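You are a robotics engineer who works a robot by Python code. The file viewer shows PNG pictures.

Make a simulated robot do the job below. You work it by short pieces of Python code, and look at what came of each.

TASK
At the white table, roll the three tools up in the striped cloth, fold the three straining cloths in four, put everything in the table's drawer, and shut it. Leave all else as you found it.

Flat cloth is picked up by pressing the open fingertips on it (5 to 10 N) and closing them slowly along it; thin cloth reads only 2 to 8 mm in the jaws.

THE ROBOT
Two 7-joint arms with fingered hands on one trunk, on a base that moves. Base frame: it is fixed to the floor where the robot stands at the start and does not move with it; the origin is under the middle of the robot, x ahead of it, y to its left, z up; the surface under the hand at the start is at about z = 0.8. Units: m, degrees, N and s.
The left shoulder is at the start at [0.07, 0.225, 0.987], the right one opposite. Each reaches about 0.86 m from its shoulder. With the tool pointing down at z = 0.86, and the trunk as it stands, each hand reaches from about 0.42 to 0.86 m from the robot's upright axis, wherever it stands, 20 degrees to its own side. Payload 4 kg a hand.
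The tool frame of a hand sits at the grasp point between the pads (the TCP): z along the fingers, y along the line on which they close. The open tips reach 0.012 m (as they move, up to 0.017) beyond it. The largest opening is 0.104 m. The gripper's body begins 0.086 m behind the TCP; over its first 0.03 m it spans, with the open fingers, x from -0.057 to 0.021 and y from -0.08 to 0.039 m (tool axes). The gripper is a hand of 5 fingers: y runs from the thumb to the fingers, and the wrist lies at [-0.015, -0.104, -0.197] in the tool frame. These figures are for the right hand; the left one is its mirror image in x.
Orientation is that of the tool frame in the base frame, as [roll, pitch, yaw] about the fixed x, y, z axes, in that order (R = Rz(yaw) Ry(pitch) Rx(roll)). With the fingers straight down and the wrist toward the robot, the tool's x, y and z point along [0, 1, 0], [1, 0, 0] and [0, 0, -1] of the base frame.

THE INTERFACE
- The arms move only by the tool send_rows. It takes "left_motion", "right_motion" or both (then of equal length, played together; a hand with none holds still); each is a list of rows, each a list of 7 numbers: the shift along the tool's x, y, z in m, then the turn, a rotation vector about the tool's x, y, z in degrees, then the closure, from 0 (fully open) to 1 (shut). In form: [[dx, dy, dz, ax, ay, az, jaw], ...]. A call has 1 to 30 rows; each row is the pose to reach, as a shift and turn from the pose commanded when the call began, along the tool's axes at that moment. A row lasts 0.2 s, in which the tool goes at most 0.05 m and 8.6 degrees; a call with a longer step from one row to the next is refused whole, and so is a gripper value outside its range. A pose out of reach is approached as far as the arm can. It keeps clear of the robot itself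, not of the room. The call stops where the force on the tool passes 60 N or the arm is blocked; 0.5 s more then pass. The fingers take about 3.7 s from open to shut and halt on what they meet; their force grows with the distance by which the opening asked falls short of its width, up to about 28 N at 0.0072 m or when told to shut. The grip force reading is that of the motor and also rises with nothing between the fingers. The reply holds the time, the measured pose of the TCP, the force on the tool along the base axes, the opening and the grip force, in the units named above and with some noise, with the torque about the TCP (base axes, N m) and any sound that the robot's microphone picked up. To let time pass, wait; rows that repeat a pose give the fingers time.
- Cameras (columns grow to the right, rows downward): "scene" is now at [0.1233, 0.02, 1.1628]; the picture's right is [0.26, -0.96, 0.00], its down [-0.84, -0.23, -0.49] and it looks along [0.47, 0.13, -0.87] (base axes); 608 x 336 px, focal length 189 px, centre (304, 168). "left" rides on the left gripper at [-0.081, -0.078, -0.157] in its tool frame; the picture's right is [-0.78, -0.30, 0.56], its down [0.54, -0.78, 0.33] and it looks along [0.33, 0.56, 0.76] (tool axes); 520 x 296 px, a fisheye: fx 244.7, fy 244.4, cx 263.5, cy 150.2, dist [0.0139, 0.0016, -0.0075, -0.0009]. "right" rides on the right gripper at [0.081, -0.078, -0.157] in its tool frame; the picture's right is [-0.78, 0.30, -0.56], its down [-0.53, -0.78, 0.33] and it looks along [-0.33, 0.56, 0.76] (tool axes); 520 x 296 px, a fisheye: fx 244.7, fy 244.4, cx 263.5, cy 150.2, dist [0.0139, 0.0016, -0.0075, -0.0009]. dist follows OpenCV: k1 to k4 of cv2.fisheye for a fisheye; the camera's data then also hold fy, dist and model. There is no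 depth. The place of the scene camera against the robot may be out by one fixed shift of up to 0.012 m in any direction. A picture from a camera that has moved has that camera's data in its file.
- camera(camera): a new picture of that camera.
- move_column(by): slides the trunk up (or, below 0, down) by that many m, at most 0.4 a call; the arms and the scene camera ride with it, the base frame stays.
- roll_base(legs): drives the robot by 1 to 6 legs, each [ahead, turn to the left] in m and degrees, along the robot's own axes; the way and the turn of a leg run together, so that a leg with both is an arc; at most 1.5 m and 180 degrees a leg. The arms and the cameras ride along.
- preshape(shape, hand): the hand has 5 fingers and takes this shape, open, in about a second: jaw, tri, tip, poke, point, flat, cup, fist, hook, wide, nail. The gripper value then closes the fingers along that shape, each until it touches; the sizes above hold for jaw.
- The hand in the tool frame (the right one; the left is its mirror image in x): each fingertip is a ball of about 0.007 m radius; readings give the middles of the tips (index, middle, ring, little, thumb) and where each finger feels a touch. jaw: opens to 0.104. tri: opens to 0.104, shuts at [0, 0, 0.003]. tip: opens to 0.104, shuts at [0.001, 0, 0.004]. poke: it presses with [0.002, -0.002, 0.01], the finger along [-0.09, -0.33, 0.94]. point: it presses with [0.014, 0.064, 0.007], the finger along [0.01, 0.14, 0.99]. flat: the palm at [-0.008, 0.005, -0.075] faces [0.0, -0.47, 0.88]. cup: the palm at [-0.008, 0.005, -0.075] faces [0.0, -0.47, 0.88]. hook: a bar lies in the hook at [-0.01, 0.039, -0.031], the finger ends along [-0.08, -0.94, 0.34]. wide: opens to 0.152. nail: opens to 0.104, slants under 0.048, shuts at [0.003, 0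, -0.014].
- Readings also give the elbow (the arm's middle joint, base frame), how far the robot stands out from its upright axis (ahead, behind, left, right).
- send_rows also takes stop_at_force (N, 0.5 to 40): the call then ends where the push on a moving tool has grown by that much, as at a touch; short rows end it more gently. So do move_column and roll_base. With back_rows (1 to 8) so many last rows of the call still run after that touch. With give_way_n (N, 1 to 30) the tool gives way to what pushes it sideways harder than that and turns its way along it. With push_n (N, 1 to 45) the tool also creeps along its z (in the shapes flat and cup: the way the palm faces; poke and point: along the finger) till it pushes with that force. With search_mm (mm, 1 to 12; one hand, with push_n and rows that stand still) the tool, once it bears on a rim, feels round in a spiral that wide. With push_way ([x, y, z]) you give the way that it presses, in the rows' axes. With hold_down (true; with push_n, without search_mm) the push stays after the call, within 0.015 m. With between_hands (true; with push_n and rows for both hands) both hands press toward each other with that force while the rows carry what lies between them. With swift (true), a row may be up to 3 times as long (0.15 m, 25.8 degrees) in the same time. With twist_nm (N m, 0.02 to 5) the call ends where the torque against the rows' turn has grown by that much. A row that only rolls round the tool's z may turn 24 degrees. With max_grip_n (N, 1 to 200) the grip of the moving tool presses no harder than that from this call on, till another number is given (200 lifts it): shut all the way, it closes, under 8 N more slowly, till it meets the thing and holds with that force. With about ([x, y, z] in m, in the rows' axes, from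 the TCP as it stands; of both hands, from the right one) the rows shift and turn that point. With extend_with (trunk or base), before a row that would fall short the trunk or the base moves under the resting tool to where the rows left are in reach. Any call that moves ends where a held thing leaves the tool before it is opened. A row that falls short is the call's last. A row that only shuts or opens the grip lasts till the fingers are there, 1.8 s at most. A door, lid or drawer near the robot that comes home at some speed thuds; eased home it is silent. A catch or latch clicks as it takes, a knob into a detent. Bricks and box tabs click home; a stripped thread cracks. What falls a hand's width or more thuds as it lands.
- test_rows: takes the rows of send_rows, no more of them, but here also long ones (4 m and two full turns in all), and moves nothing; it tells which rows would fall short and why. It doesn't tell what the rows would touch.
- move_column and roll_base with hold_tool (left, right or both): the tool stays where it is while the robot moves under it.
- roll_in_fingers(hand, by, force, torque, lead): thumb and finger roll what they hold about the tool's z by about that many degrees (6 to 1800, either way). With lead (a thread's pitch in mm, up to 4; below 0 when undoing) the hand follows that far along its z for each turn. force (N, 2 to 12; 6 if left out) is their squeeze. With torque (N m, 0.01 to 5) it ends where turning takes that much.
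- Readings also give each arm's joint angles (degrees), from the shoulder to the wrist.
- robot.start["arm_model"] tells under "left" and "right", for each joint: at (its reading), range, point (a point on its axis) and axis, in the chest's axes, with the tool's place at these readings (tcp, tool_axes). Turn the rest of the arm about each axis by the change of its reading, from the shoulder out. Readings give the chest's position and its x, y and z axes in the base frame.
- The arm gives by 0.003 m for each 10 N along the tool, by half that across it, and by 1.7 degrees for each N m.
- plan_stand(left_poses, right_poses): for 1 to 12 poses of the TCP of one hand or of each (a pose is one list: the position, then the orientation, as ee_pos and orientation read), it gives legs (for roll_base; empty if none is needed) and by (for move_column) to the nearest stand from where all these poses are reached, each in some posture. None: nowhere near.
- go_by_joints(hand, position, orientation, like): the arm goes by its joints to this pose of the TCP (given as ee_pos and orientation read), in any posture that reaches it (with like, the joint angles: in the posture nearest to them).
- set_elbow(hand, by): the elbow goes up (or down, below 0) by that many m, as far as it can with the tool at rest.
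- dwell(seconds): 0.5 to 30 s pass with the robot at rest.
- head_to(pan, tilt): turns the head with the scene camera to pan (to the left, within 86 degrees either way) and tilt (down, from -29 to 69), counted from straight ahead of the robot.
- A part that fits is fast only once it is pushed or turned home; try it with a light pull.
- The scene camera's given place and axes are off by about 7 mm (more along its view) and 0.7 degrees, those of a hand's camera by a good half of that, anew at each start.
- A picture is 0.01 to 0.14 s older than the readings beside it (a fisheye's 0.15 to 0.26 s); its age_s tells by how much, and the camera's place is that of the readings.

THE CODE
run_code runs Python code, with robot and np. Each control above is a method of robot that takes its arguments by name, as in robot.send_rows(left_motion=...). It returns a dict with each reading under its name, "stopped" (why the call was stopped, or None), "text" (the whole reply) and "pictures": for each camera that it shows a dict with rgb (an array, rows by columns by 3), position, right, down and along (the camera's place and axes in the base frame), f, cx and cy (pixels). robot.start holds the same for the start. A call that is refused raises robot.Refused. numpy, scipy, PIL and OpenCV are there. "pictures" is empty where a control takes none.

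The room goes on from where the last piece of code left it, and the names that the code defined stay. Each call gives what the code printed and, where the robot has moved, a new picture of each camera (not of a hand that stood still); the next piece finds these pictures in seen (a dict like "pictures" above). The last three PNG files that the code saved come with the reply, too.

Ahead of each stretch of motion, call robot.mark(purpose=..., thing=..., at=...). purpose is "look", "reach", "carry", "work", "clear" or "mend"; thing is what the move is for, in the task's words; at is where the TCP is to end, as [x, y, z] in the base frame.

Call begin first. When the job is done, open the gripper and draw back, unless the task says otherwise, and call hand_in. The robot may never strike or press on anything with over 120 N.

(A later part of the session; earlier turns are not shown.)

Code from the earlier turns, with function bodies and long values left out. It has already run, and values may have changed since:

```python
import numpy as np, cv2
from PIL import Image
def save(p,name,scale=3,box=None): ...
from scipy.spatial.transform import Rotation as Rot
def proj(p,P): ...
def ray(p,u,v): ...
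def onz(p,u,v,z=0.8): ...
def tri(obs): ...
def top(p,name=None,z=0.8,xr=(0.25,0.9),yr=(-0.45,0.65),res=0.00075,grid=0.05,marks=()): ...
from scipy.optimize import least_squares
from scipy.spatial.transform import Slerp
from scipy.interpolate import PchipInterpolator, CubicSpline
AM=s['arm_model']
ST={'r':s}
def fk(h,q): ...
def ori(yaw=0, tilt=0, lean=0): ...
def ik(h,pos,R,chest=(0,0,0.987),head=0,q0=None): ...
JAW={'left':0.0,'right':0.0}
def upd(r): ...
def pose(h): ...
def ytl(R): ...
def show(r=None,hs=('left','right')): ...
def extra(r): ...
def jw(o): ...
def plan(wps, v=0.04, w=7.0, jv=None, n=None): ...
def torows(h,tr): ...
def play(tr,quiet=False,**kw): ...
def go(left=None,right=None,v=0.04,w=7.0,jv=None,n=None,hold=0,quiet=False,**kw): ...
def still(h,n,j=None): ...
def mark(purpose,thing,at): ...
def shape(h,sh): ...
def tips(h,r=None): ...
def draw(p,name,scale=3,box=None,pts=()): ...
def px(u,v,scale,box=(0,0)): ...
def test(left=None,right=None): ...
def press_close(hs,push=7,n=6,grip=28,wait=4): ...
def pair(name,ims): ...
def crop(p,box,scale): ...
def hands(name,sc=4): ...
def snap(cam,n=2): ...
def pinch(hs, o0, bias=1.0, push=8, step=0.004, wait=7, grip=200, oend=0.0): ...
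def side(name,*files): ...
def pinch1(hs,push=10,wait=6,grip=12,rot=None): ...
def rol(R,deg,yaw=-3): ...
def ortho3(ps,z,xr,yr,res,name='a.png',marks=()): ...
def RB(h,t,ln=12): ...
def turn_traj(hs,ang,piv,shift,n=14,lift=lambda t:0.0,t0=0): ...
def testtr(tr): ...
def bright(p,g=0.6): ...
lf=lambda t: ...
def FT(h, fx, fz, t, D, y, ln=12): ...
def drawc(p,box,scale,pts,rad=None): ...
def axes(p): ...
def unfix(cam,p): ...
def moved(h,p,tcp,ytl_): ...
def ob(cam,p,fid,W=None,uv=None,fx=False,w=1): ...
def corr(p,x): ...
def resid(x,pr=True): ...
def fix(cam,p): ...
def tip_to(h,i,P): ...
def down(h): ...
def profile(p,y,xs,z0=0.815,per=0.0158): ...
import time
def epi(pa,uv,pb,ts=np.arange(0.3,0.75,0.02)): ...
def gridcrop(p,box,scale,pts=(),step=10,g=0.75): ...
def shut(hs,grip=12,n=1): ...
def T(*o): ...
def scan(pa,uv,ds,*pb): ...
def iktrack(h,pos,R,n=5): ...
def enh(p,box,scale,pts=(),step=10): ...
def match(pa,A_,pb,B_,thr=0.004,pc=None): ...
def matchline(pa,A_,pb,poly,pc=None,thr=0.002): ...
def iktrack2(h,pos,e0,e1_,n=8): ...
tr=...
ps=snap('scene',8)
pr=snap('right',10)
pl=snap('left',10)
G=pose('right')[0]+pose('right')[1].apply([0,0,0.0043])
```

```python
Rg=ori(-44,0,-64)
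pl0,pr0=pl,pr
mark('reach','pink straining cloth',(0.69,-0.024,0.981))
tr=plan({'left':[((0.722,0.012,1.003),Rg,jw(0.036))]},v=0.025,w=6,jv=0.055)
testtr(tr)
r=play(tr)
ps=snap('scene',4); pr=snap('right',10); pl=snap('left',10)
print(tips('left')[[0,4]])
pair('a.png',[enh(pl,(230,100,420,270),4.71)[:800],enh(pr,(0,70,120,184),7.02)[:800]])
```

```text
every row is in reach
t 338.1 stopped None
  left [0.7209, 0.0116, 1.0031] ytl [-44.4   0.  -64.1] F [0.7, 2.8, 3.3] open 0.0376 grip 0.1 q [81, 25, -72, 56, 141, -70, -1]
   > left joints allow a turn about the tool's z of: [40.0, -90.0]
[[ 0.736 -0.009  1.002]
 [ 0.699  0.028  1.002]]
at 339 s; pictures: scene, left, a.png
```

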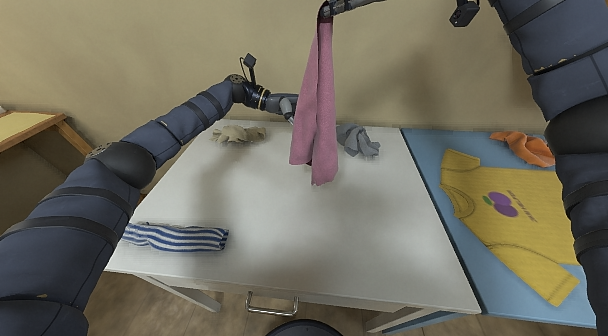

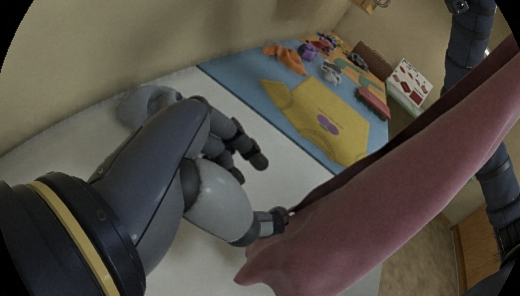

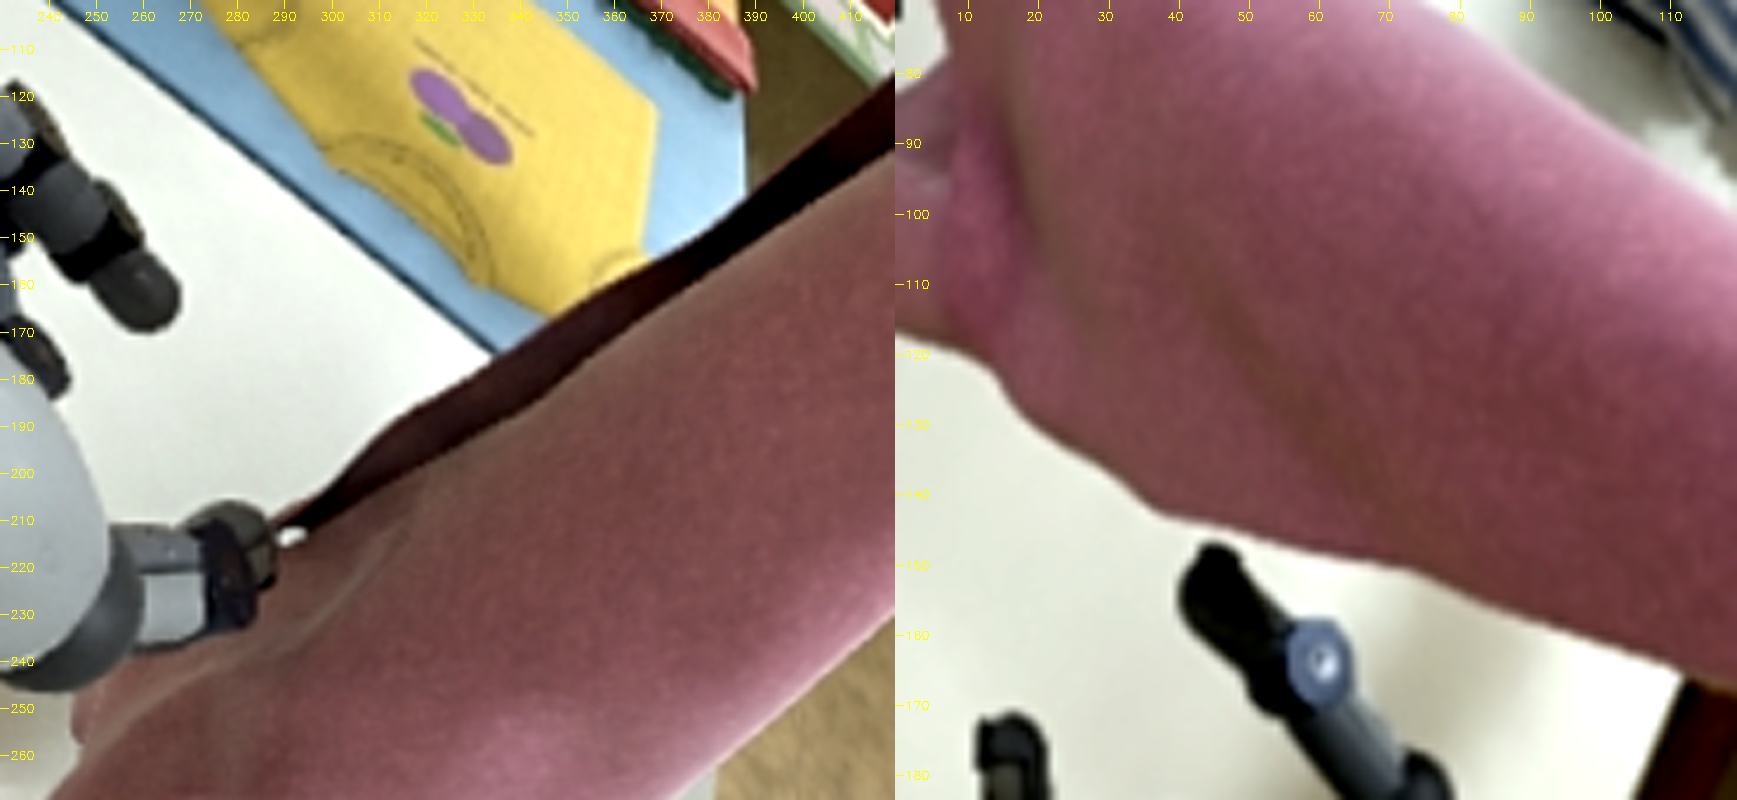

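```python
print(pl0['position'],pl['position'],pr['position'])
matchline(pl0,[(333,175.5),(338,168),(347,160),(355,152),(380,135),(410,113)],pl,[(278,216),(287,210.5),(297,205),(311,190),(333,176),(357,161),(380,148),(419,117)],pr,0.003)
print('---')
Rz=Rot.from_euler('z',130,degrees=True)
for X in [(0.66,-0.057,0.962),(0.661,-0.057,0.984),(0.662,-0.052,1.03),(0.657,-0.044,0.956),(0.656,-0.034,0.948),(0.653,-0.023,0.953),(0.651,-0.007,0.956),(0.67,0.01,0.938),(0.671,-0.094,0.95)]:
    Y=Rz.apply(np.array(X)-[0.692,-0.023,1.244])+G; print(Y.round(3),proj(pl,Y).round(),proj(pl0,Y).round(),proj(pr,Y).round(),proj(ps,Y).round())
Image.fromarray(enh(pl,(260,170,340,240),12)).save('a.png')
Image.fromarray(enh(pr,(0,60,210,200),6)).save('b.png')
```

```text
[0.729 0.268 1.142] [0.739 0.15  1.144] [ 0.656 -0.205  1.248]
(333, 175.5)
     [287.  210.5] [0.68, -0.036, 0.942] 0.0 d 0.315 [-3.0, 108.0]
     [287.  210.5] [0.68, -0.036, 0.942] 0.0 d 0.315 [-3.0, 108.0]
(338, 168)
     [289.6 209.1] [0.687, -0.012, 0.972] 0.0001 d 0.285 [16.0, 126.0]
(347, 160)
     [299.9 201.8] [0.687, -0.007, 0.992] 0.0001 d 0.265 [26.0, 133.0]
(355, 152)
     [311. 190.] [0.686, -0.016, 1.004] 0.0001 d 0.253 [27.0, 134.0]
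     [311. 190.] [0.686, -0.016, 1.004] 0.0001 d 0.253 [27.0, 134.0]
(380, 135)
     [345.6 168.1] [0.679, -0.017, 1.044] 0.0001 d 0.213 [46.0, 140.0]
(410, 113)
     [390.3 139.8] [0.675, -0.009, 1.09] 0.0003 d 0.166 [82.0, 154.0]
---
[ 0.688 -0.009  0.971] [287. 211.] [336. 169.] [ 17. 128.] [317. 142.]
[ 0.688 -0.008  0.993] [301. 201.] [347. 159.] [ 26. 133.] [317. 136.]
[ 0.683 -0.011  1.039] [337. 173.] [375. 137.] [ 47. 143.] [319. 122.]
[ 0.68  -0.02   0.965] [294. 211.] [340. 172.] [ 12. 117.] [321. 146.]
[ 0.673 -0.027  0.957] [297. 213.] [341. 176.] [  8. 108.] [323. 150.]
[ 0.667 -0.036  0.962] [307. 209.] [348. 174.] [  7. 101.] [327. 150.]
[ 0.656 -0.048  0.965] [319. 206.] [357. 174.] [ 5. 89.] [332. 152.]
[ 0.63  -0.044  0.947] [325. 227.] [360. 193.] [12. 67.] [330. 163.]
[0.709 0.023 0.959] [250. 227.] [311. 175.] [ 24. 147.] [306. 141.]
at 339 s; pictures: a.png, b.png
```

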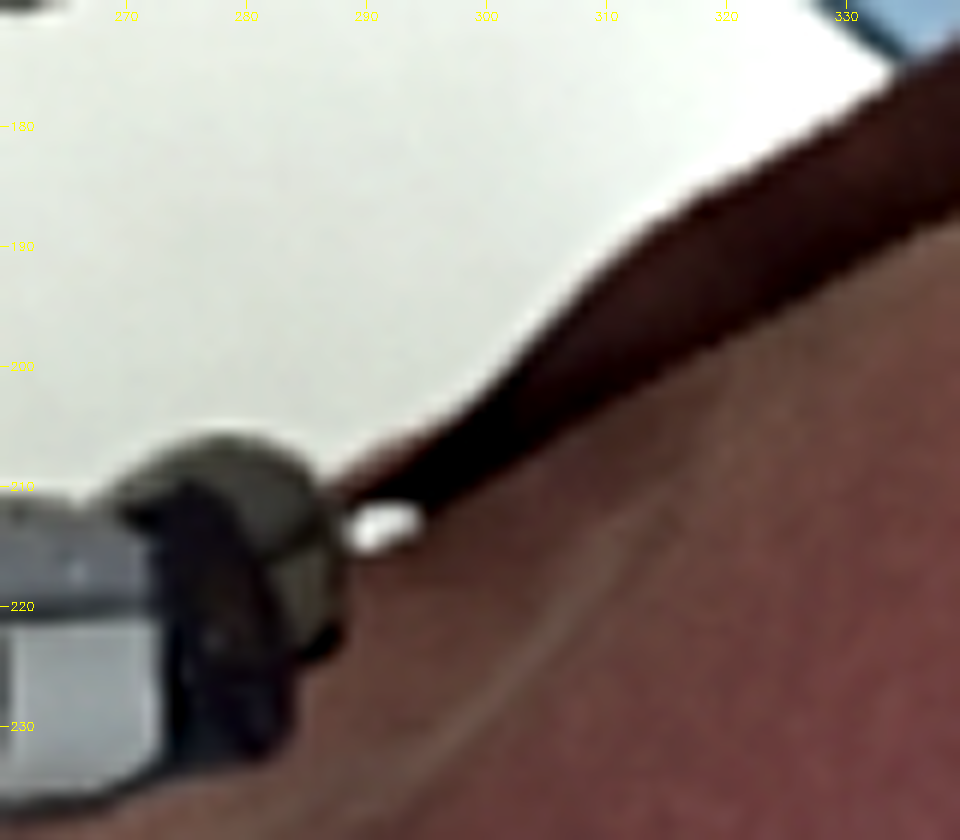

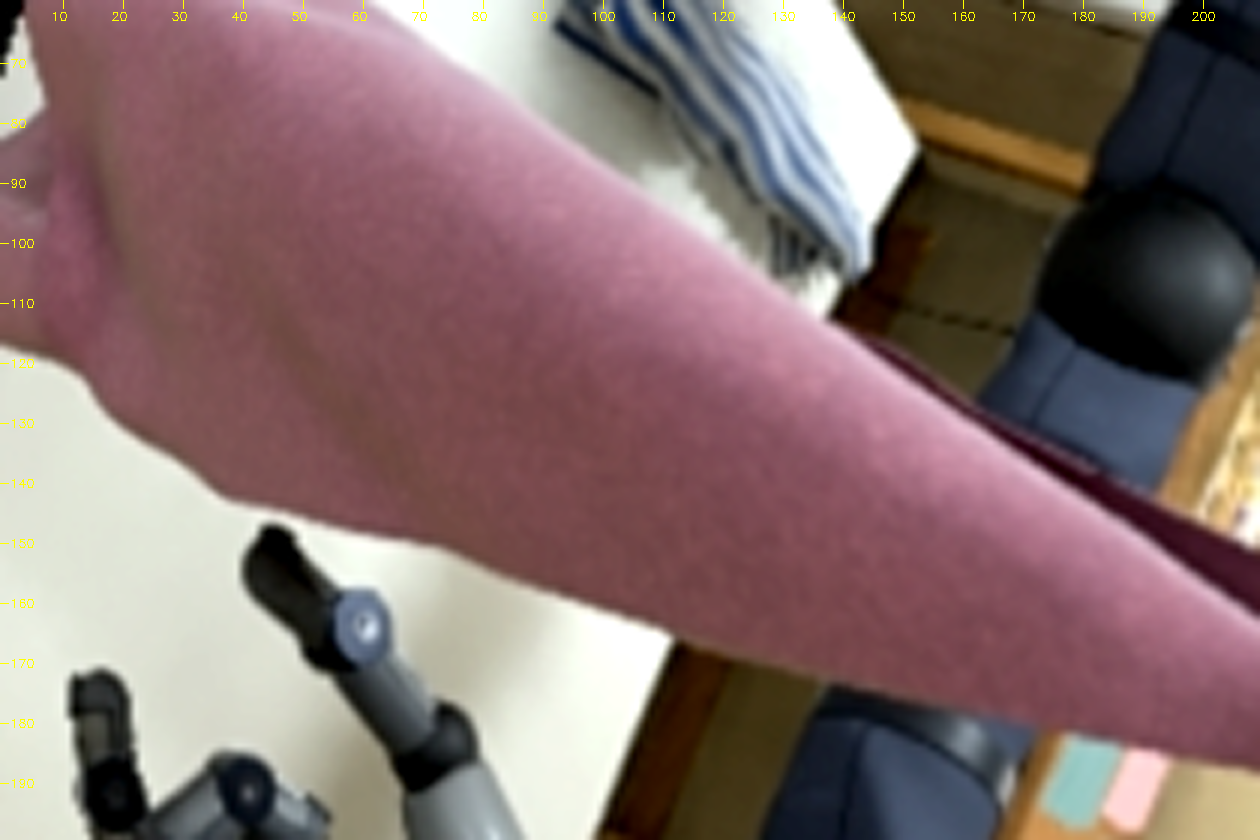

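```python
Rg=ori(-42,0,-64)
def tcp_for(h,i,P,R):
    return np.array(P)-R.apply(np.array(ST['r'][h+'_fingertips'][i]))
r=go(left=[(tcp_for('left',4,(0.677,0.0,0.989),Rg),Rg,None)],v=0.008,w=5)
pr=snap('right',6); pl=snap('left',6)
print(tips('left')[[0,4]])
pair('a.png',[enh(pl,(220,120,360,260),5.72)[:800],enh(pr,(0,70,120,184),7.02)[:800]])
```

```text
t 340.3 stopped None
  left [0.6991, -0.0156, 0.9905] ytl [-41.8   0.  -64.1] F [4.1, 1.8, 3.5] open 0.038 grip 0.0 q [79, 28, -73, 67, 138, -60, 4]
   > left joints allow a turn about the tool's z of: [60.0, -110.0]
[[ 0.715 -0.035  0.989]
 [ 0.677 -0.     0.99 ]]
at 342 s; pictures: scene, left, a.png
```

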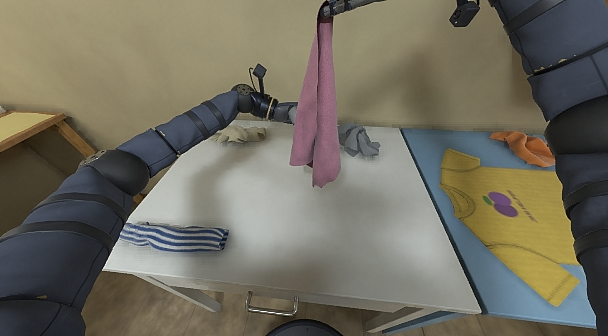

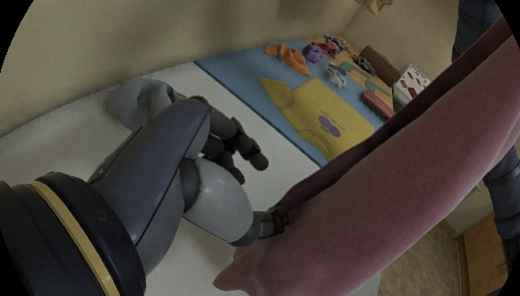

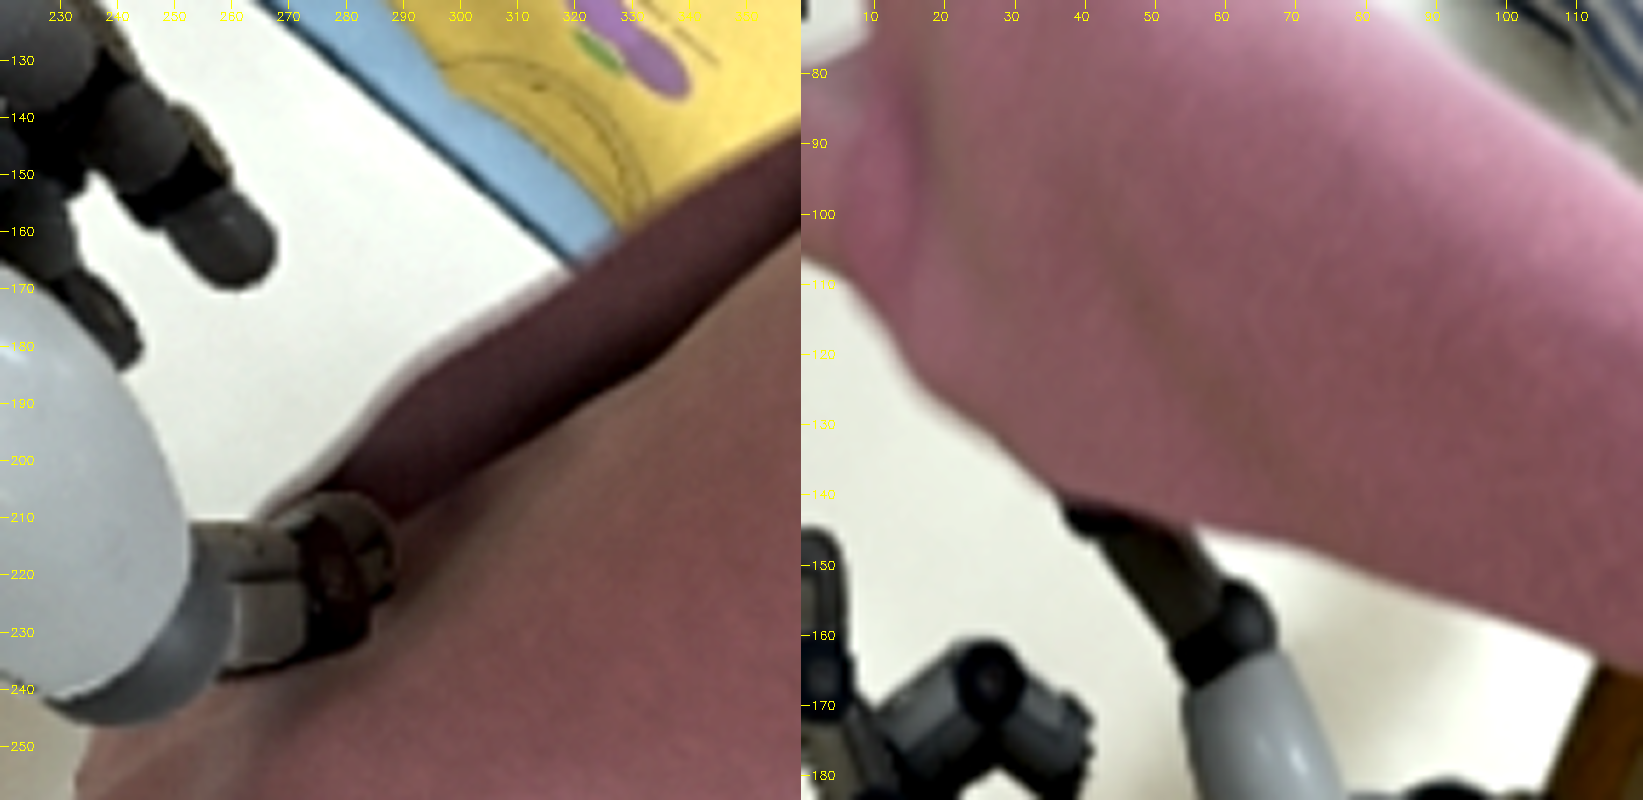

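```python
time.sleep(2)
pr=snap('right',6); pl=snap('left',6)
H=[np.array(x) for x in [(0.688,-0.009,0.970),(0.687,-0.008,0.992),(0.686,-0.013,1.004),(0.68,-0.014,1.044)]]
pair('a.png',[enh(pl,(240,150,340,250),8,H+[tips('left')[4]]),enh(pr,(0,85,80,165),10,H+[tips('left')[4]])])
```

```text
at 342 s; pictures: a.png
```

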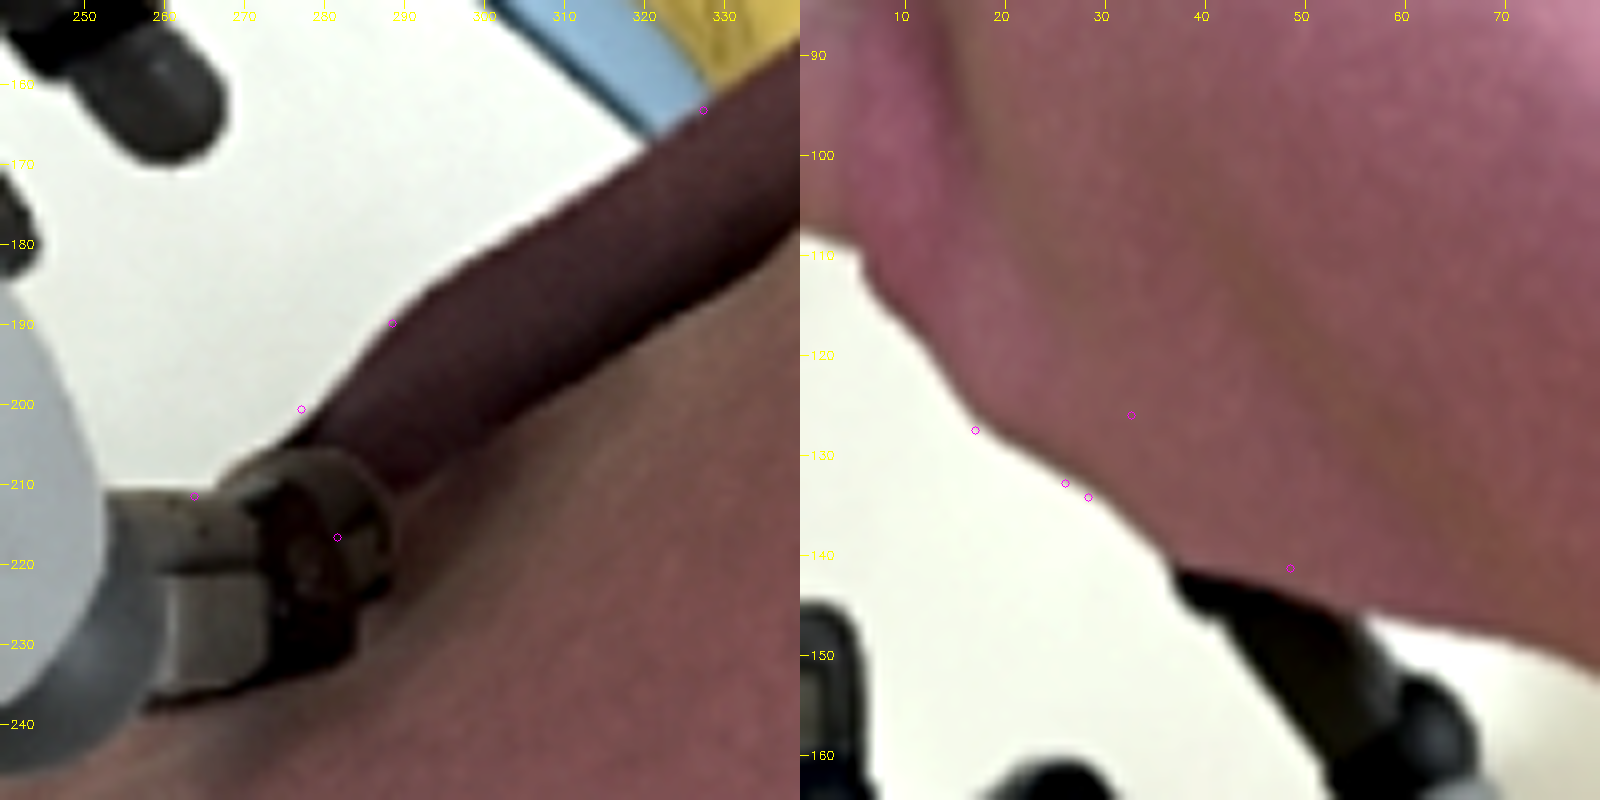

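```python
r=go(left=[(tcp_for('left',4,(0.669,-0.014,0.984),Rg),Rg,None)],v=0.007,w=5)
pl1=snap('left',2); pr1=snap('right',2)
n=7
r=upd(robot.send_rows(left_motion=[[0,-0.011*(i+1)/n,0,0,0,0,1.0] for i in range(n)]+[[0,-0.011,0,0,0,0,1.0]]*4,max_grip_n=12)); JAW['left']=1.0
show(r,['left']); print(r['left_fingertips'][0],r['left_fingertips'][4])
pr=snap('right',4); pl=snap('left',4)
pair('a.png',[enh(pl1,(240,150,340,250),6),enh(pr1,(0,85,75,160),8,[tips('left')[4]])])
pair('b.png',[enh(pl,(240,150,340,250),6),enh(pr,(0,85,75,160),8,[tips('left')[4]])])
```

```text
t 343.5 stopped None
  left [0.6914, -0.0295, 0.985] ytl [-41.8   0.  -64.1] F [1.8, 4.0, 2.9] open 0.038 grip 0.1 q [78, 27, -74, 70, 137, -58, 6]
   > left joints allow a turn about the tool's z of: [60.0, -110.0]
t 346.8 stopped None
  left [0.6836, -0.0223, 0.9847] ytl [-42.2   0.  -64.1] F [2.5, 0.9, 2.3] open 0.0 grip 11.8 q [77, 29, -73, 72, 137, -58, 6]
[-0.0049, 0.0038, 0.004] [-0.0002, -0.0091, 0.004]
at 348 s; pictures: scene, left, a.png, b.png
```

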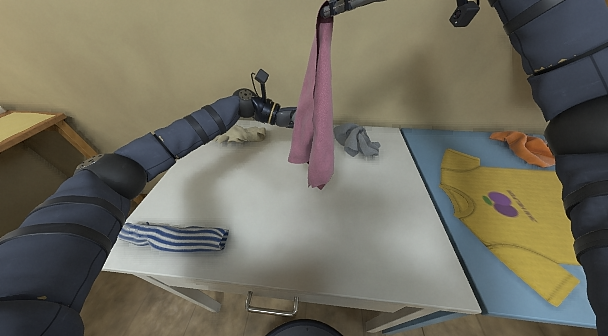

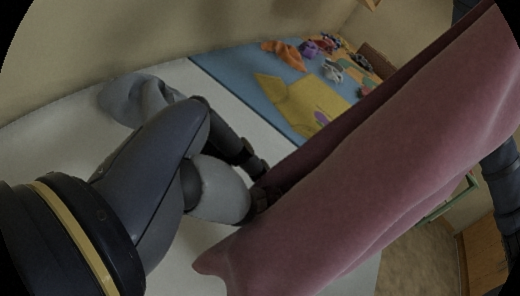

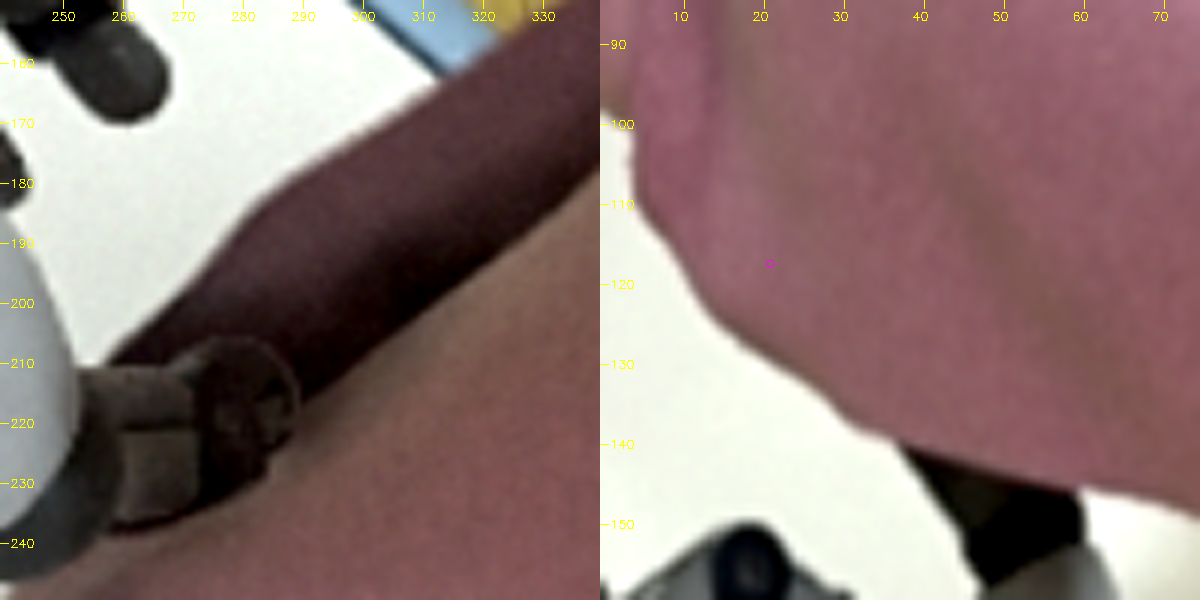

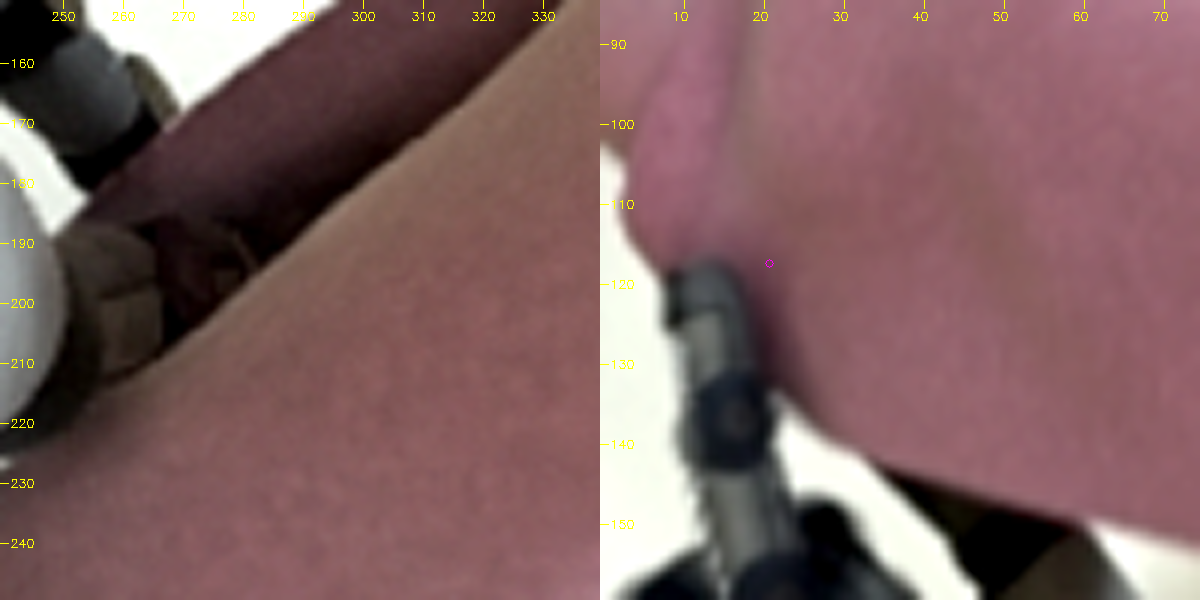

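```python
def solve4(h,pos,qw,q0,elb=None):
    ch=np.array(ST['r']['chest position']); rg=np.array(AM[h]['range'])
    def f(x):
        p,Rm,pts=fk(h,np.r_[x,qw]); 
        return np.r_[(p+ch-pos)*1000,(x-q0[:4])*0.02, ([] if elb is None else (pts[3][2]+ch[2]-elb)*50)]
    r=least_squares(f,np.clip(q0[:4],rg[:4,0]+1.1,rg[:4,1]-1.1),bounds=(rg[:4,0]+1,rg[:4,1]-1))
    q=np.r_[r.x,qw]; p,Rm,pts=fk(h,q)
    return q,p+ch,Rot.from_matrix(Rm),pts+ch
q=np.array(ST['r']['right_joint angles'],float); print(q)
qf,e1,e2,pts=ik('right',(0.64,-0.11,1.17),ori(0,0,30),chest=ST['r']['chest position'],q0=[110,45,-75,110,-90,60,-110]); print(qf.round(),e1,e2,pts[3])
K=np.array([q[4:],[120,-35,-135],[30,-12,-135],[5,10,-135],[-70,30,-125],qf[4:]]); 
S=np.array([0,0.2,0.45,0.55,0.8,1.0]); f=PchipInterpolator(S,K)
P=PchipInterpolator([0,0.35,1],np.array([pose('right')[0],(0.655,-0.07,1.2),(0.64,-0.11,1.17)]))
path=[]; qq=q.copy()
for s in np.linspace(0,1,21)[1:]:
    qq,p,R,pts=solve4('right',P(s),f(s),qq,elb=1.14)
    path.append((p,R,1.0)); M=R.as_matrix()
    print(round(s,2),qq.round(),p.round(3),'y',M[:,1].round(2),'z',M[:,2].round(2),'elb',pts[3].round(2))
testtr({'right':path})
```

```text
[ 100.1   26.2  -54.9   67.9  144.1  -85.9 -120.1]
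[ 115.   49.  -77.  105.  -86.   75. -108.] 0.00026900418394967926 0.00022409375265323796 [ 0.398 -0.461  1.191]
0.05 [  99.   36.  -59.   83.  142.  -70. -125.] [ 0.643 -0.021  1.245] y [-0.87  0.48 -0.14] z [ 0.5   0.82 -0.27] elb [ 0.46 -0.41  1.14]
0.1 [ 100.   45.  -64.   96.  136.  -56. -130.] [ 0.646 -0.031  1.236] y [-0.74  0.59 -0.31] z [ 0.65  0.75 -0.12] elb [ 0.43 -0.44  1.14]
0.15 [ 102.   51.  -69.  106.  129.  -44. -134.] [ 0.649 -0.04   1.226] y [-0.59  0.66 -0.46] z [0.74 0.68 0.03] elb [ 0.41 -0.47  1.14]
0.2 [ 103.   55.  -74.  112.  120.  -35. -135.] [ 0.652 -0.049  1.218] y [-0.45  0.69 -0.57] z [0.77 0.62 0.15] elb [ 0.39 -0.48  1.14]
0.25 [ 104.   57.  -78.  118.  107.  -29. -135.] [ 0.653 -0.058  1.211] y [-0.28  0.67 -0.69] z [0.76 0.59 0.27] elb [ 0.38 -0.49  1.14]
0.3 [ 105.   59.  -82.  122.   89.  -25. -135.] [ 0.655 -0.064  1.205] y [-0.04  0.58 -0.82] z [0.7  0.6  0.39] elb [ 0.37 -0.5   1.14]
0.35 [ 107.   61.  -87.  125.   68.  -22. -135.] [ 0.655 -0.07   1.2  ] y [ 0.23  0.44 -0.87] z [0.59 0.65 0.49] elb [ 0.36 -0.5   1.14]
0.4 [ 108.   62.  -93.  126.   47.  -18. -135.] [ 0.655 -0.075  1.196] y [ 0.48  0.3  -0.82] z [0.45 0.72 0.53] elb [ 0.35 -0.51  1.14]
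0.45 [ 109.   63.  -98.  125.   30.  -12. -135.] [ 0.655 -0.079  1.193] y [ 0.66  0.21 -0.72] z [0.31 0.79 0.52] elb [ 0.35 -0.51  1.14]
0.5 [ 110.   64. -102.  120.   17.   -1. -135.] [ 0.655 -0.084  1.189] y [ 0.76  0.21 -0.62] z [0.15 0.86 0.48] elb [ 0.34 -0.51  1.14]
0.55 [ 110.   64. -103.  115.    5.   10. -135.] [ 0.654 -0.088  1.186] y [ 0.84  0.22 -0.51] z [-0.    0.92  0.39] elb [ 0.35 -0.51  1.14]
0.6 [ 110.   64. -101.  111.  -10.   15. -134.] [ 0.654 -0.092  1.183] y [ 0.92  0.17 -0.35] z [-0.09  0.97  0.22] elb [ 0.35 -0.51  1.14]
0.65 [ 110.   64.  -97.  110.  -28.   19. -133.] [ 0.653 -0.096  1.18 ] y [ 0.98  0.12 -0.15] z [-0.12  0.99  0.  ] elb [ 0.35 -0.51  1.14]
0.7 [ 109.   64.  -93.  110.  -46.   22. -130.] [ 0.652 -0.099  1.178] y [0.99 0.1  0.04] z [-0.09  0.97 -0.21] elb [ 0.34 -0.51  1.14]
0.75 [ 109.   64.  -89.  111.  -60.   25. -128.] [ 0.651 -0.102  1.175] y [0.98 0.11 0.19] z [-0.03  0.93 -0.38] elb [ 0.34 -0.51  1.14]
0.8 [ 108.   64.  -86.  111.  -70.   30. -125.] [ 0.65  -0.105  1.174] y [0.96 0.12 0.25] z [ 0.02  0.87 -0.49] elb [ 0.35 -0.51  1.14]
0.85 [ 107.   62.  -81.  111.  -76.   38. -122.] [ 0.648 -0.107  1.172] y [0.96 0.13 0.24] z [ 0.03  0.82 -0.57] elb [ 0.35 -0.51  1.14]
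0.9 [ 105.   60.  -75.  110.  -81.   48. -118.] [ 0.646 -0.109  1.171] y [0.97 0.12 0.19] z [ 0.03  0.75 -0.66] elb [ 0.36 -0.5   1.14]
0.95 [ 103.   56.  -68.  108.  -84.   61. -113.] [ 0.643 -0.11   1.17 ] y [0.99 0.09 0.1 ] z [ 0.01  0.69 -0.72] elb [ 0.38 -0.49  1.14]
1.0 [ 101.   50.  -61.  105.  -86.   75. -108.] [ 0.64 -0.11  1.17] y [ 1.    0.04 -0.04] z [-0.05  0.64 -0.77] elb [ 0.41 -0.47  1.14]
  right hand would fall short: row 18, 19, 20 (row 18: joint 3, 7 at its end (1 is at the shoulder); short by 0.006 m and 9.0 degrees; another posture of the arm reaches the last pose; with extend_with the robot looks for a place from which the rows are in reach)
at 348 s; pictures: scene
```

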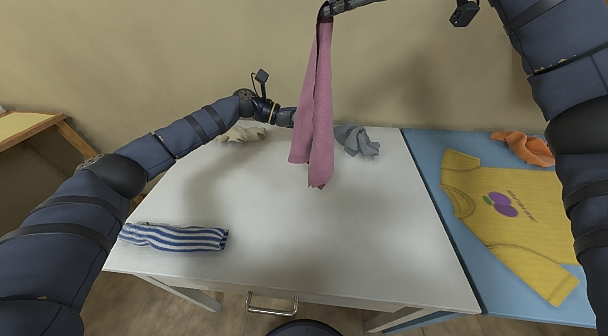

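```python
Rr=[path[1],path[3],path[5]]
L=[((0.70,0.04,1.02),ori(-34,0,-58),1.0),((0.69,0.10,1.08),ori(-18,0,-46),1.0),((0.66,0.135,1.15),ori(0,0,-32),1.0)]
tr=plan({'left':L,'right':Rr},v=0.025,w=6)
print(len(tr['left']),[round(float(np.linalg.norm(a[0]-b[0])),3) for a,b in zip(tr['left'],tr['right'])])
testtr(tr)
mark('work','pink straining cloth',(0.66,0.135,1.15))
r=play(tr)
ps=snap('scene',3); save(bright(ps,0.8),'s.png',3,(170,0,430,260))
```

```text
17 [0.272, 0.267, 0.259, 0.251, 0.242, 0.234, 0.227, 0.219, 0.213, 0.209, 0.206, 0.205, 0.205, 0.205, 0.206, 0.207, 0.207]
  every row is in reach
t 351.7 stopped None
  left [0.6595, 0.1355, 1.1502] ytl [ -0.1   0.1 -31.8] F [2.0, 0.2, 1.2] open 0.0 grip 11.5 q [120, 53, -88, 103, 99, -66, 66]
  right [0.6547, -0.0644, 1.2045] ytl [  93.6   54.5 -132.6] F [-1.1, 1.4, -0.4] open 0.0 grip 11.7 q [86, 56, -58, 122, 84, -37, -136]
   > left joints allow a turn about the tool's z of: [140.0, -130.0]
   > right joints allow a turn about the tool's z of: [180.0, -180.0]
at 352 s; pictures: scene, right, left, s.png
```

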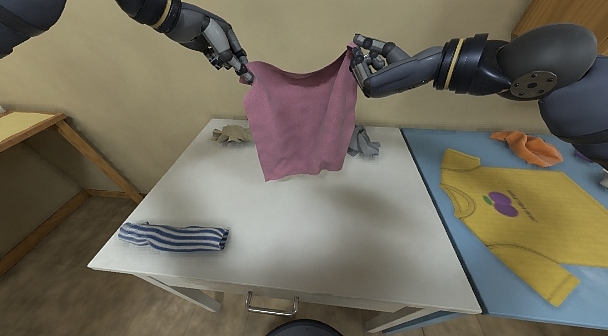

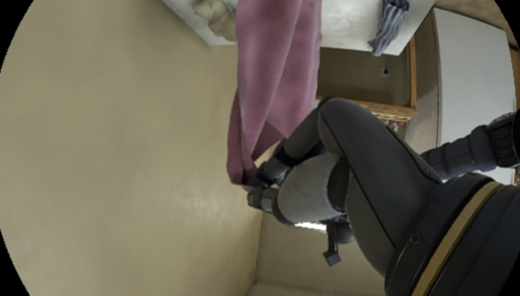

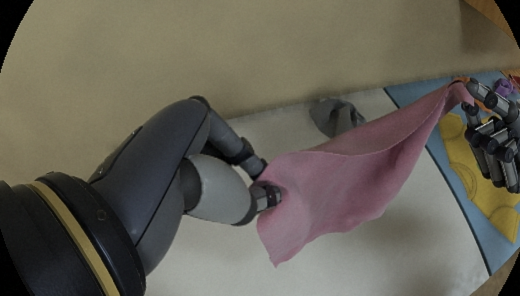

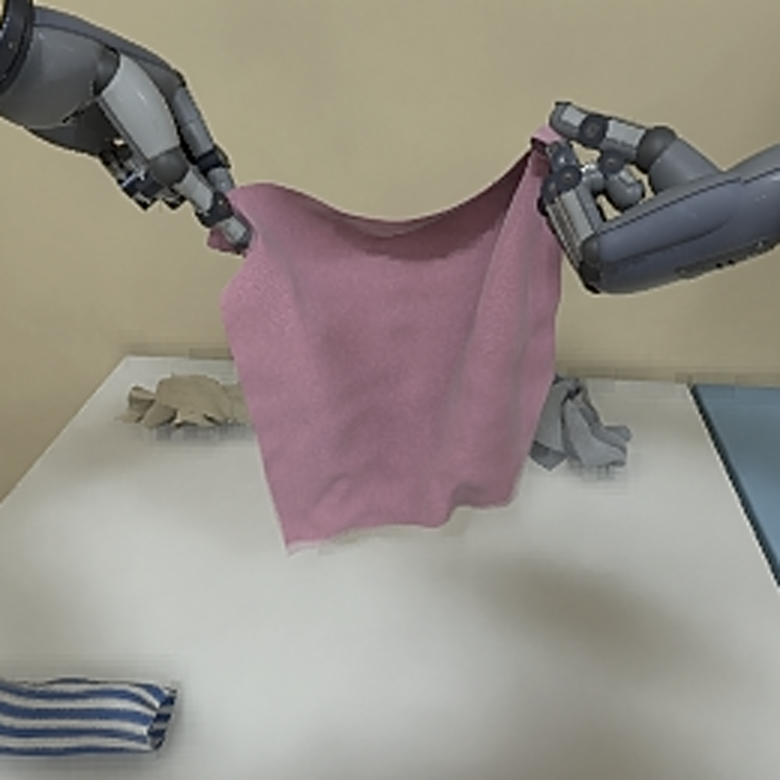

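```python
q=np.array(ST['r']['right_joint angles'],float); ch=np.array(ST['r']['chest position'])
pL=pose('left')[0]
for tp,Rt in [((0.65,-0.075,1.16),ori(0,0,45)),((0.65,-0.075,1.16),ori(0,0,30)),((0.65,-0.07,1.16),ori(0,0,60))]:
    qf,e1,e2,pts=ik('right',tp,Rt,chest=ch,q0=[95,58,-65,115,-85,40,-120]); print(qf.round(),round(e1,2))
    for s in np.linspace(0,1,9):
        p,Rm,pts=fk('right',q+(qf-q)*s); print('   ',(p+ch).round(3),round(float(np.linalg.norm(p+ch-pL)),3),'x',Rm[:,0].round(2),'y',Rm[:,1].round(2))
```

```text
[ 106.   50.  -72.  108.  -89.   62. -100.] 0.0
    [ 0.654 -0.065  1.205] 0.208 x [ 0.71 -0.56 -0.43] y [-0.04  0.58 -0.81]
    [ 0.664 -0.076  1.281] 0.249 x [ 0.79 -0.59 -0.19] y [ 0.3   0.63 -0.72]
    [ 0.638 -0.075  1.342] 0.285 x [ 0.8  -0.58  0.12] y [ 0.54  0.63 -0.55]
    [ 0.591 -0.059  1.37 ] 0.301 x [ 0.73 -0.52  0.45] y [ 0.68  0.62 -0.38]
    [ 0.548 -0.034  1.359] 0.291 x [ 0.55 -0.38  0.74] y [ 0.75  0.6  -0.26]
    [ 0.527 -0.011  1.313] 0.256 x [ 0.33 -0.15  0.93] y [ 0.81  0.56 -0.19]
    [ 0.54  -0.004  1.251] 0.209 x [0.11 0.15 0.98] y [ 0.88  0.45 -0.17]
    [ 0.586 -0.024  1.193] 0.181 x [-0.02  0.46  0.89] y [ 0.96  0.26 -0.12]
    [ 0.65  -0.075  1.16 ] 0.211 x [-0.    0.71  0.71] y [1. 0. 0.]
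[ 113.   44.  -76.  103.  -90.   74. -104.] 0.0
    [ 0.654 -0.065  1.205] 0.208 x [ 0.71 -0.56 -0.43] y [-0.04  0.58 -0.81]
    [ 0.661 -0.069  1.291] 0.248 x [ 0.8  -0.57 -0.17] y [ 0.31  0.64 -0.7 ]
    [ 0.626 -0.061  1.356] 0.286 x [ 0.82 -0.55  0.16] y [ 0.54  0.66 -0.52]
    [ 0.571 -0.038  1.381] 0.302 x [ 0.72 -0.46  0.52] y [ 0.66  0.67 -0.34]
    [ 0.523 -0.009  1.361] 0.29 x [ 0.51 -0.27  0.81] y [ 0.72  0.66 -0.23]
    [0.503 0.014 1.305] 0.251 x [0.25 0.   0.97] y [ 0.76  0.62 -0.19]
    [0.524 0.016 1.235] 0.199 x [0.01 0.33 0.94] y [ 0.85  0.5  -0.19]
    [ 0.58  -0.014  1.18 ] 0.172 x [-0.08  0.65  0.76] y [ 0.95  0.29 -0.14]
    [ 0.65  -0.075  1.16 ] 0.211 x [-0.    0.87  0.5 ] y [1. 0. 0.]
[ 97.  55. -69. 112. -90.  48. -94.] 0.0
    [ 0.654 -0.065  1.205] 0.208 x [ 0.71 -0.56 -0.43] y [-0.04  0.58 -0.81]
    [ 0.668 -0.081  1.27 ] 0.247 x [ 0.77 -0.61 -0.21] y [ 0.29  0.61 -0.74]
    [ 0.651 -0.086  1.323] 0.281 x [ 0.78 -0.62  0.07] y [ 0.54  0.6  -0.59]
    [ 0.615 -0.076  1.352] 0.295 x [ 0.72 -0.59  0.37] y [ 0.69  0.58 -0.43]
    [ 0.578 -0.055  1.348] 0.287 x [ 0.58 -0.48  0.65] y [ 0.78  0.54 -0.3 ]
    [ 0.556 -0.034  1.313] 0.257 x [ 0.39 -0.3   0.87] y [ 0.85  0.49 -0.22]
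    [ 0.562 -0.023  1.259] 0.215 x [ 0.2  -0.04  0.98] y [ 0.91  0.39 -0.17]
    [ 0.595 -0.033  1.202] 0.187 x [0.05 0.24 0.97] y [ 0.97  0.22 -0.11]
    [ 0.65 -0.07  1.16] 0.206 x [-0.    0.5   0.87] y [1. 0. 0.]
at 352 s; pictures: none, as the robot has not moved
```

```python
q=np.array(ST['r']['right_joint angles'],float); e0=fk('right',q)[2][3][2]+ch[2]; print(e0)
def mkpath(K,S,elb,n=18,endp=(0.65,-0.10,1.16)):
    f=PchipInterpolator(S,np.array(K,float)); p0=pose('right')[0]; qq=q.copy(); out=[]
    for s in np.linspace(0,1,n+1)[1:]:
        qq,p,R,pts=solve4('right',p0+(np.array(endp)-p0)*s,f(s),qq,elb=e0+(elb-e0)*min(1,2*s)); out.append((p,R,1.0))
    return out
for elb in (1.02,1.08):
  qf,_,_,pts=ik('right',(0.65,-0.10,1.16),ori(0,0,20),chest=ch,q0=[95,58,-55,115,-85,60,-120])
  for a in (40,0,-40,-80):
    K=[q[4:],[a+15,-30,-136],[a,-20,-136],[a,20,-136],[min(a,-80),45,-125],qf[4:]]
    d=np.r_[0,np.cumsum(np.linalg.norm(np.diff(np.array(K,float),axis=0),axis=1))]
    pth=mkpath(K,d/d[-1],elb,n=24); print(elb,a,end=''); testtr({'right':pth})
```

```text
1.0836970464641134
1.02 40  every row is in reach
1.02 0  every row is in reach
1.02 -40  every row is in reach
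1.02 -80  every row is in reach
1.08 40  every row is in reach
1.08 0  every row is in reach
1.08 -40  every row is in reach
1.08 -80  every row is in reach
at 354 s; pictures: scene
```

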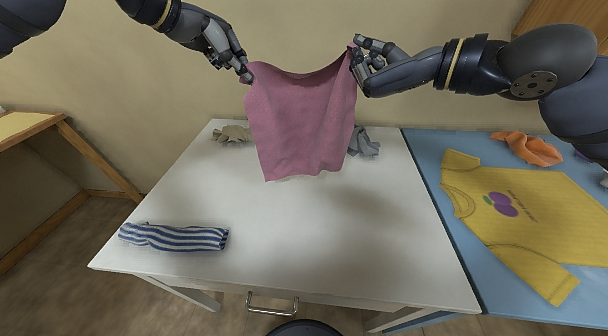

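```python
qf,_,_,pts=ik('right',(0.65,-0.10,1.16),ori(0,0,20),chest=ch,q0=[100,52,-65,110,-85,70,-115])
K=[q[4:],[30,-27,-136],[5,-14,-136],[-10,14,-135],[-70,40,-125],qf[4:]]
d=np.r_[0,np.cumsum(np.linalg.norm(np.diff(np.array(K,float),axis=0),axis=1))]
pth=mkpath(K,d/d[-1],1.09,n=14); pth[-1]=(np.array((0.65,-0.10,1.16)),ori(0,0,20),1.0)
pl_,Rl_=pose('left'); sl=Slerp([0,1],Rot.concatenate([Rl_,ori(0,0,-20)]))
L=[(pl_+(np.array((0.65,0.158,1.16))-pl_)*s,sl(s),1.0) for s in np.linspace(0,1,15)[1:]]
tr=plan({'left':L,'right':pth},v=0.03,w=8.5)
print(len(tr['left']))
N=len(tr['left']); testtr({h:t[::-2][::-1] for h,t in tr.items()})
mark('work','pink straining cloth',(0.65,-0.10,1.16))
r=play(tr)
time.sleep(2)
ps=snap('scene',4); save(bright(ps,0.8),'s.png',4,(190,20,420,220))
```

```text
28
  every row is in reach
t 360.2 stopped None
  left [0.6493, 0.1578, 1.1598] ytl [ -0.    0.1 -20.5] F [0.2, 1.1, 2.1] open 0.0 grip 12.1 q [126, 51, -91, 102, 98, -75, 62]
  right [0.6493, -0.1001, 1.1604] ytl [ 0.1  0.1 19.8] F [0.2, -0.1, 1.6] open 0.0 grip 11.7 q [148, 38, -121, 101, -67, 57, -116]
   > left joints allow a turn about the tool's z of: [140.0, -120.0]
   > right joints allow a turn about the tool's z of: [110.0, -40.0]
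at 360 s; pictures: scene, right, left, s.png
```

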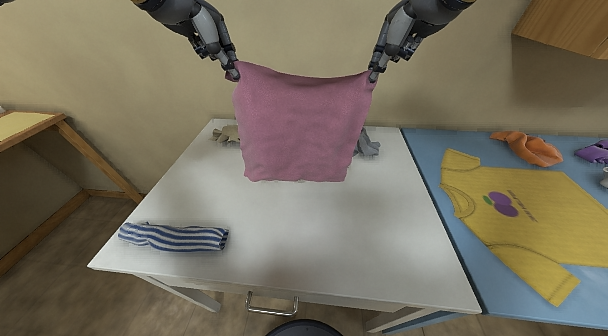

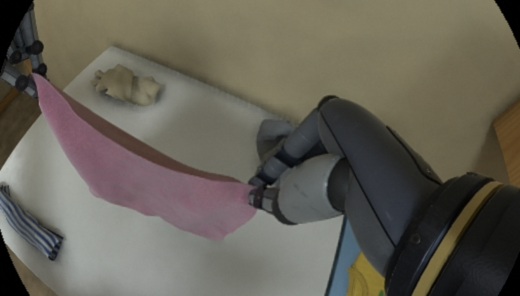

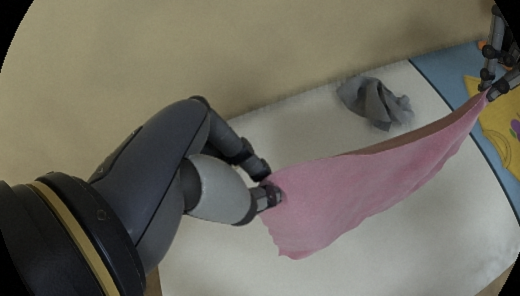

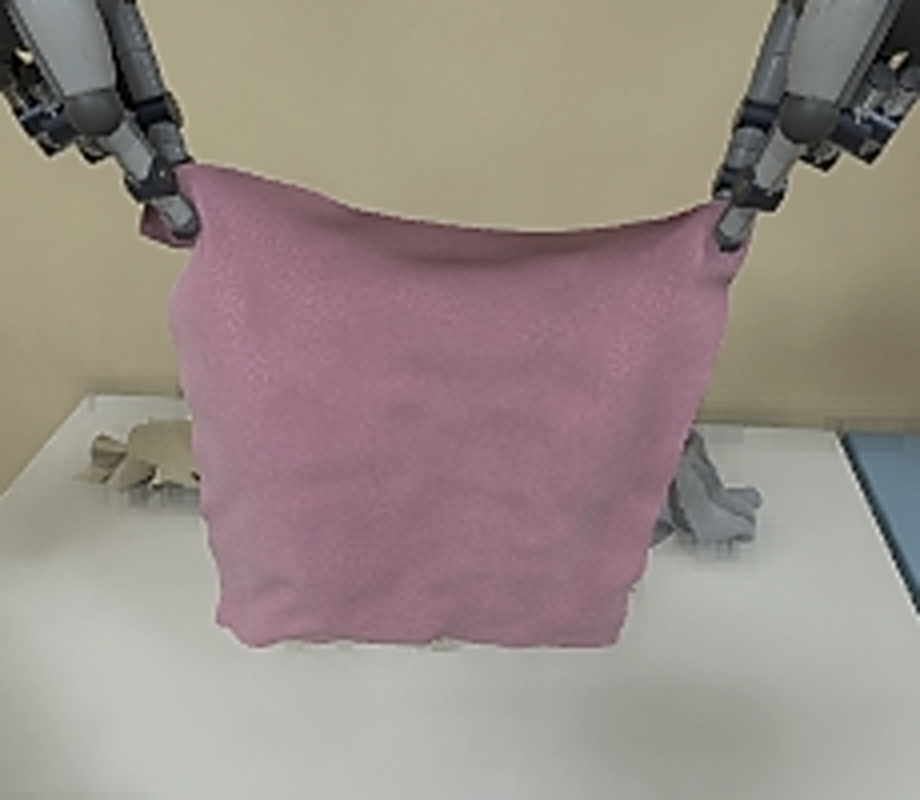

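```python
pr=snap('right',6); pl=snap('left',6); ps=snap('scene',6)
pair('a.png',[gridcrop(ps,(215,50,395,200),5,step=20),gridcrop(pl,(235,150,385,296),750/146,step=20)[:750]])
Image.fromarray(gridcrop(pr,(20,60,290,260),4,step=20)).save('b.png')
def HH(x,z,t=0,ln=20,yl=0.165,yr=-0.107,j=1.0):
    return ((x,yl,z),rol(ori(0,0,-ln),t,0),j),((x,yr,z),rol(ori(0,0,ln),t,0),j)
def both(seq):
    a=[HH(*s) if isinstance(s,tuple) else HH(**s) for s in seq]; return dict(left=[x[0] for x in a],right=[x[1] for x in a])
test(**both([(0.61,1.10,0),(0.80,0.94,5),(0.70,0.88,-20),(0.61,0.822,-35)]))
```

```text
right hand would fall short: row 4 (row 4: joint 5 at its end (1 is at the shoulder); short by 0.091 m and 13.0 degrees; another posture of the arm reaches the last pose; with extend_with the robot looks for a place from which the rows are in reach)
at 360 s; pictures: scene, a.png, b.png
```

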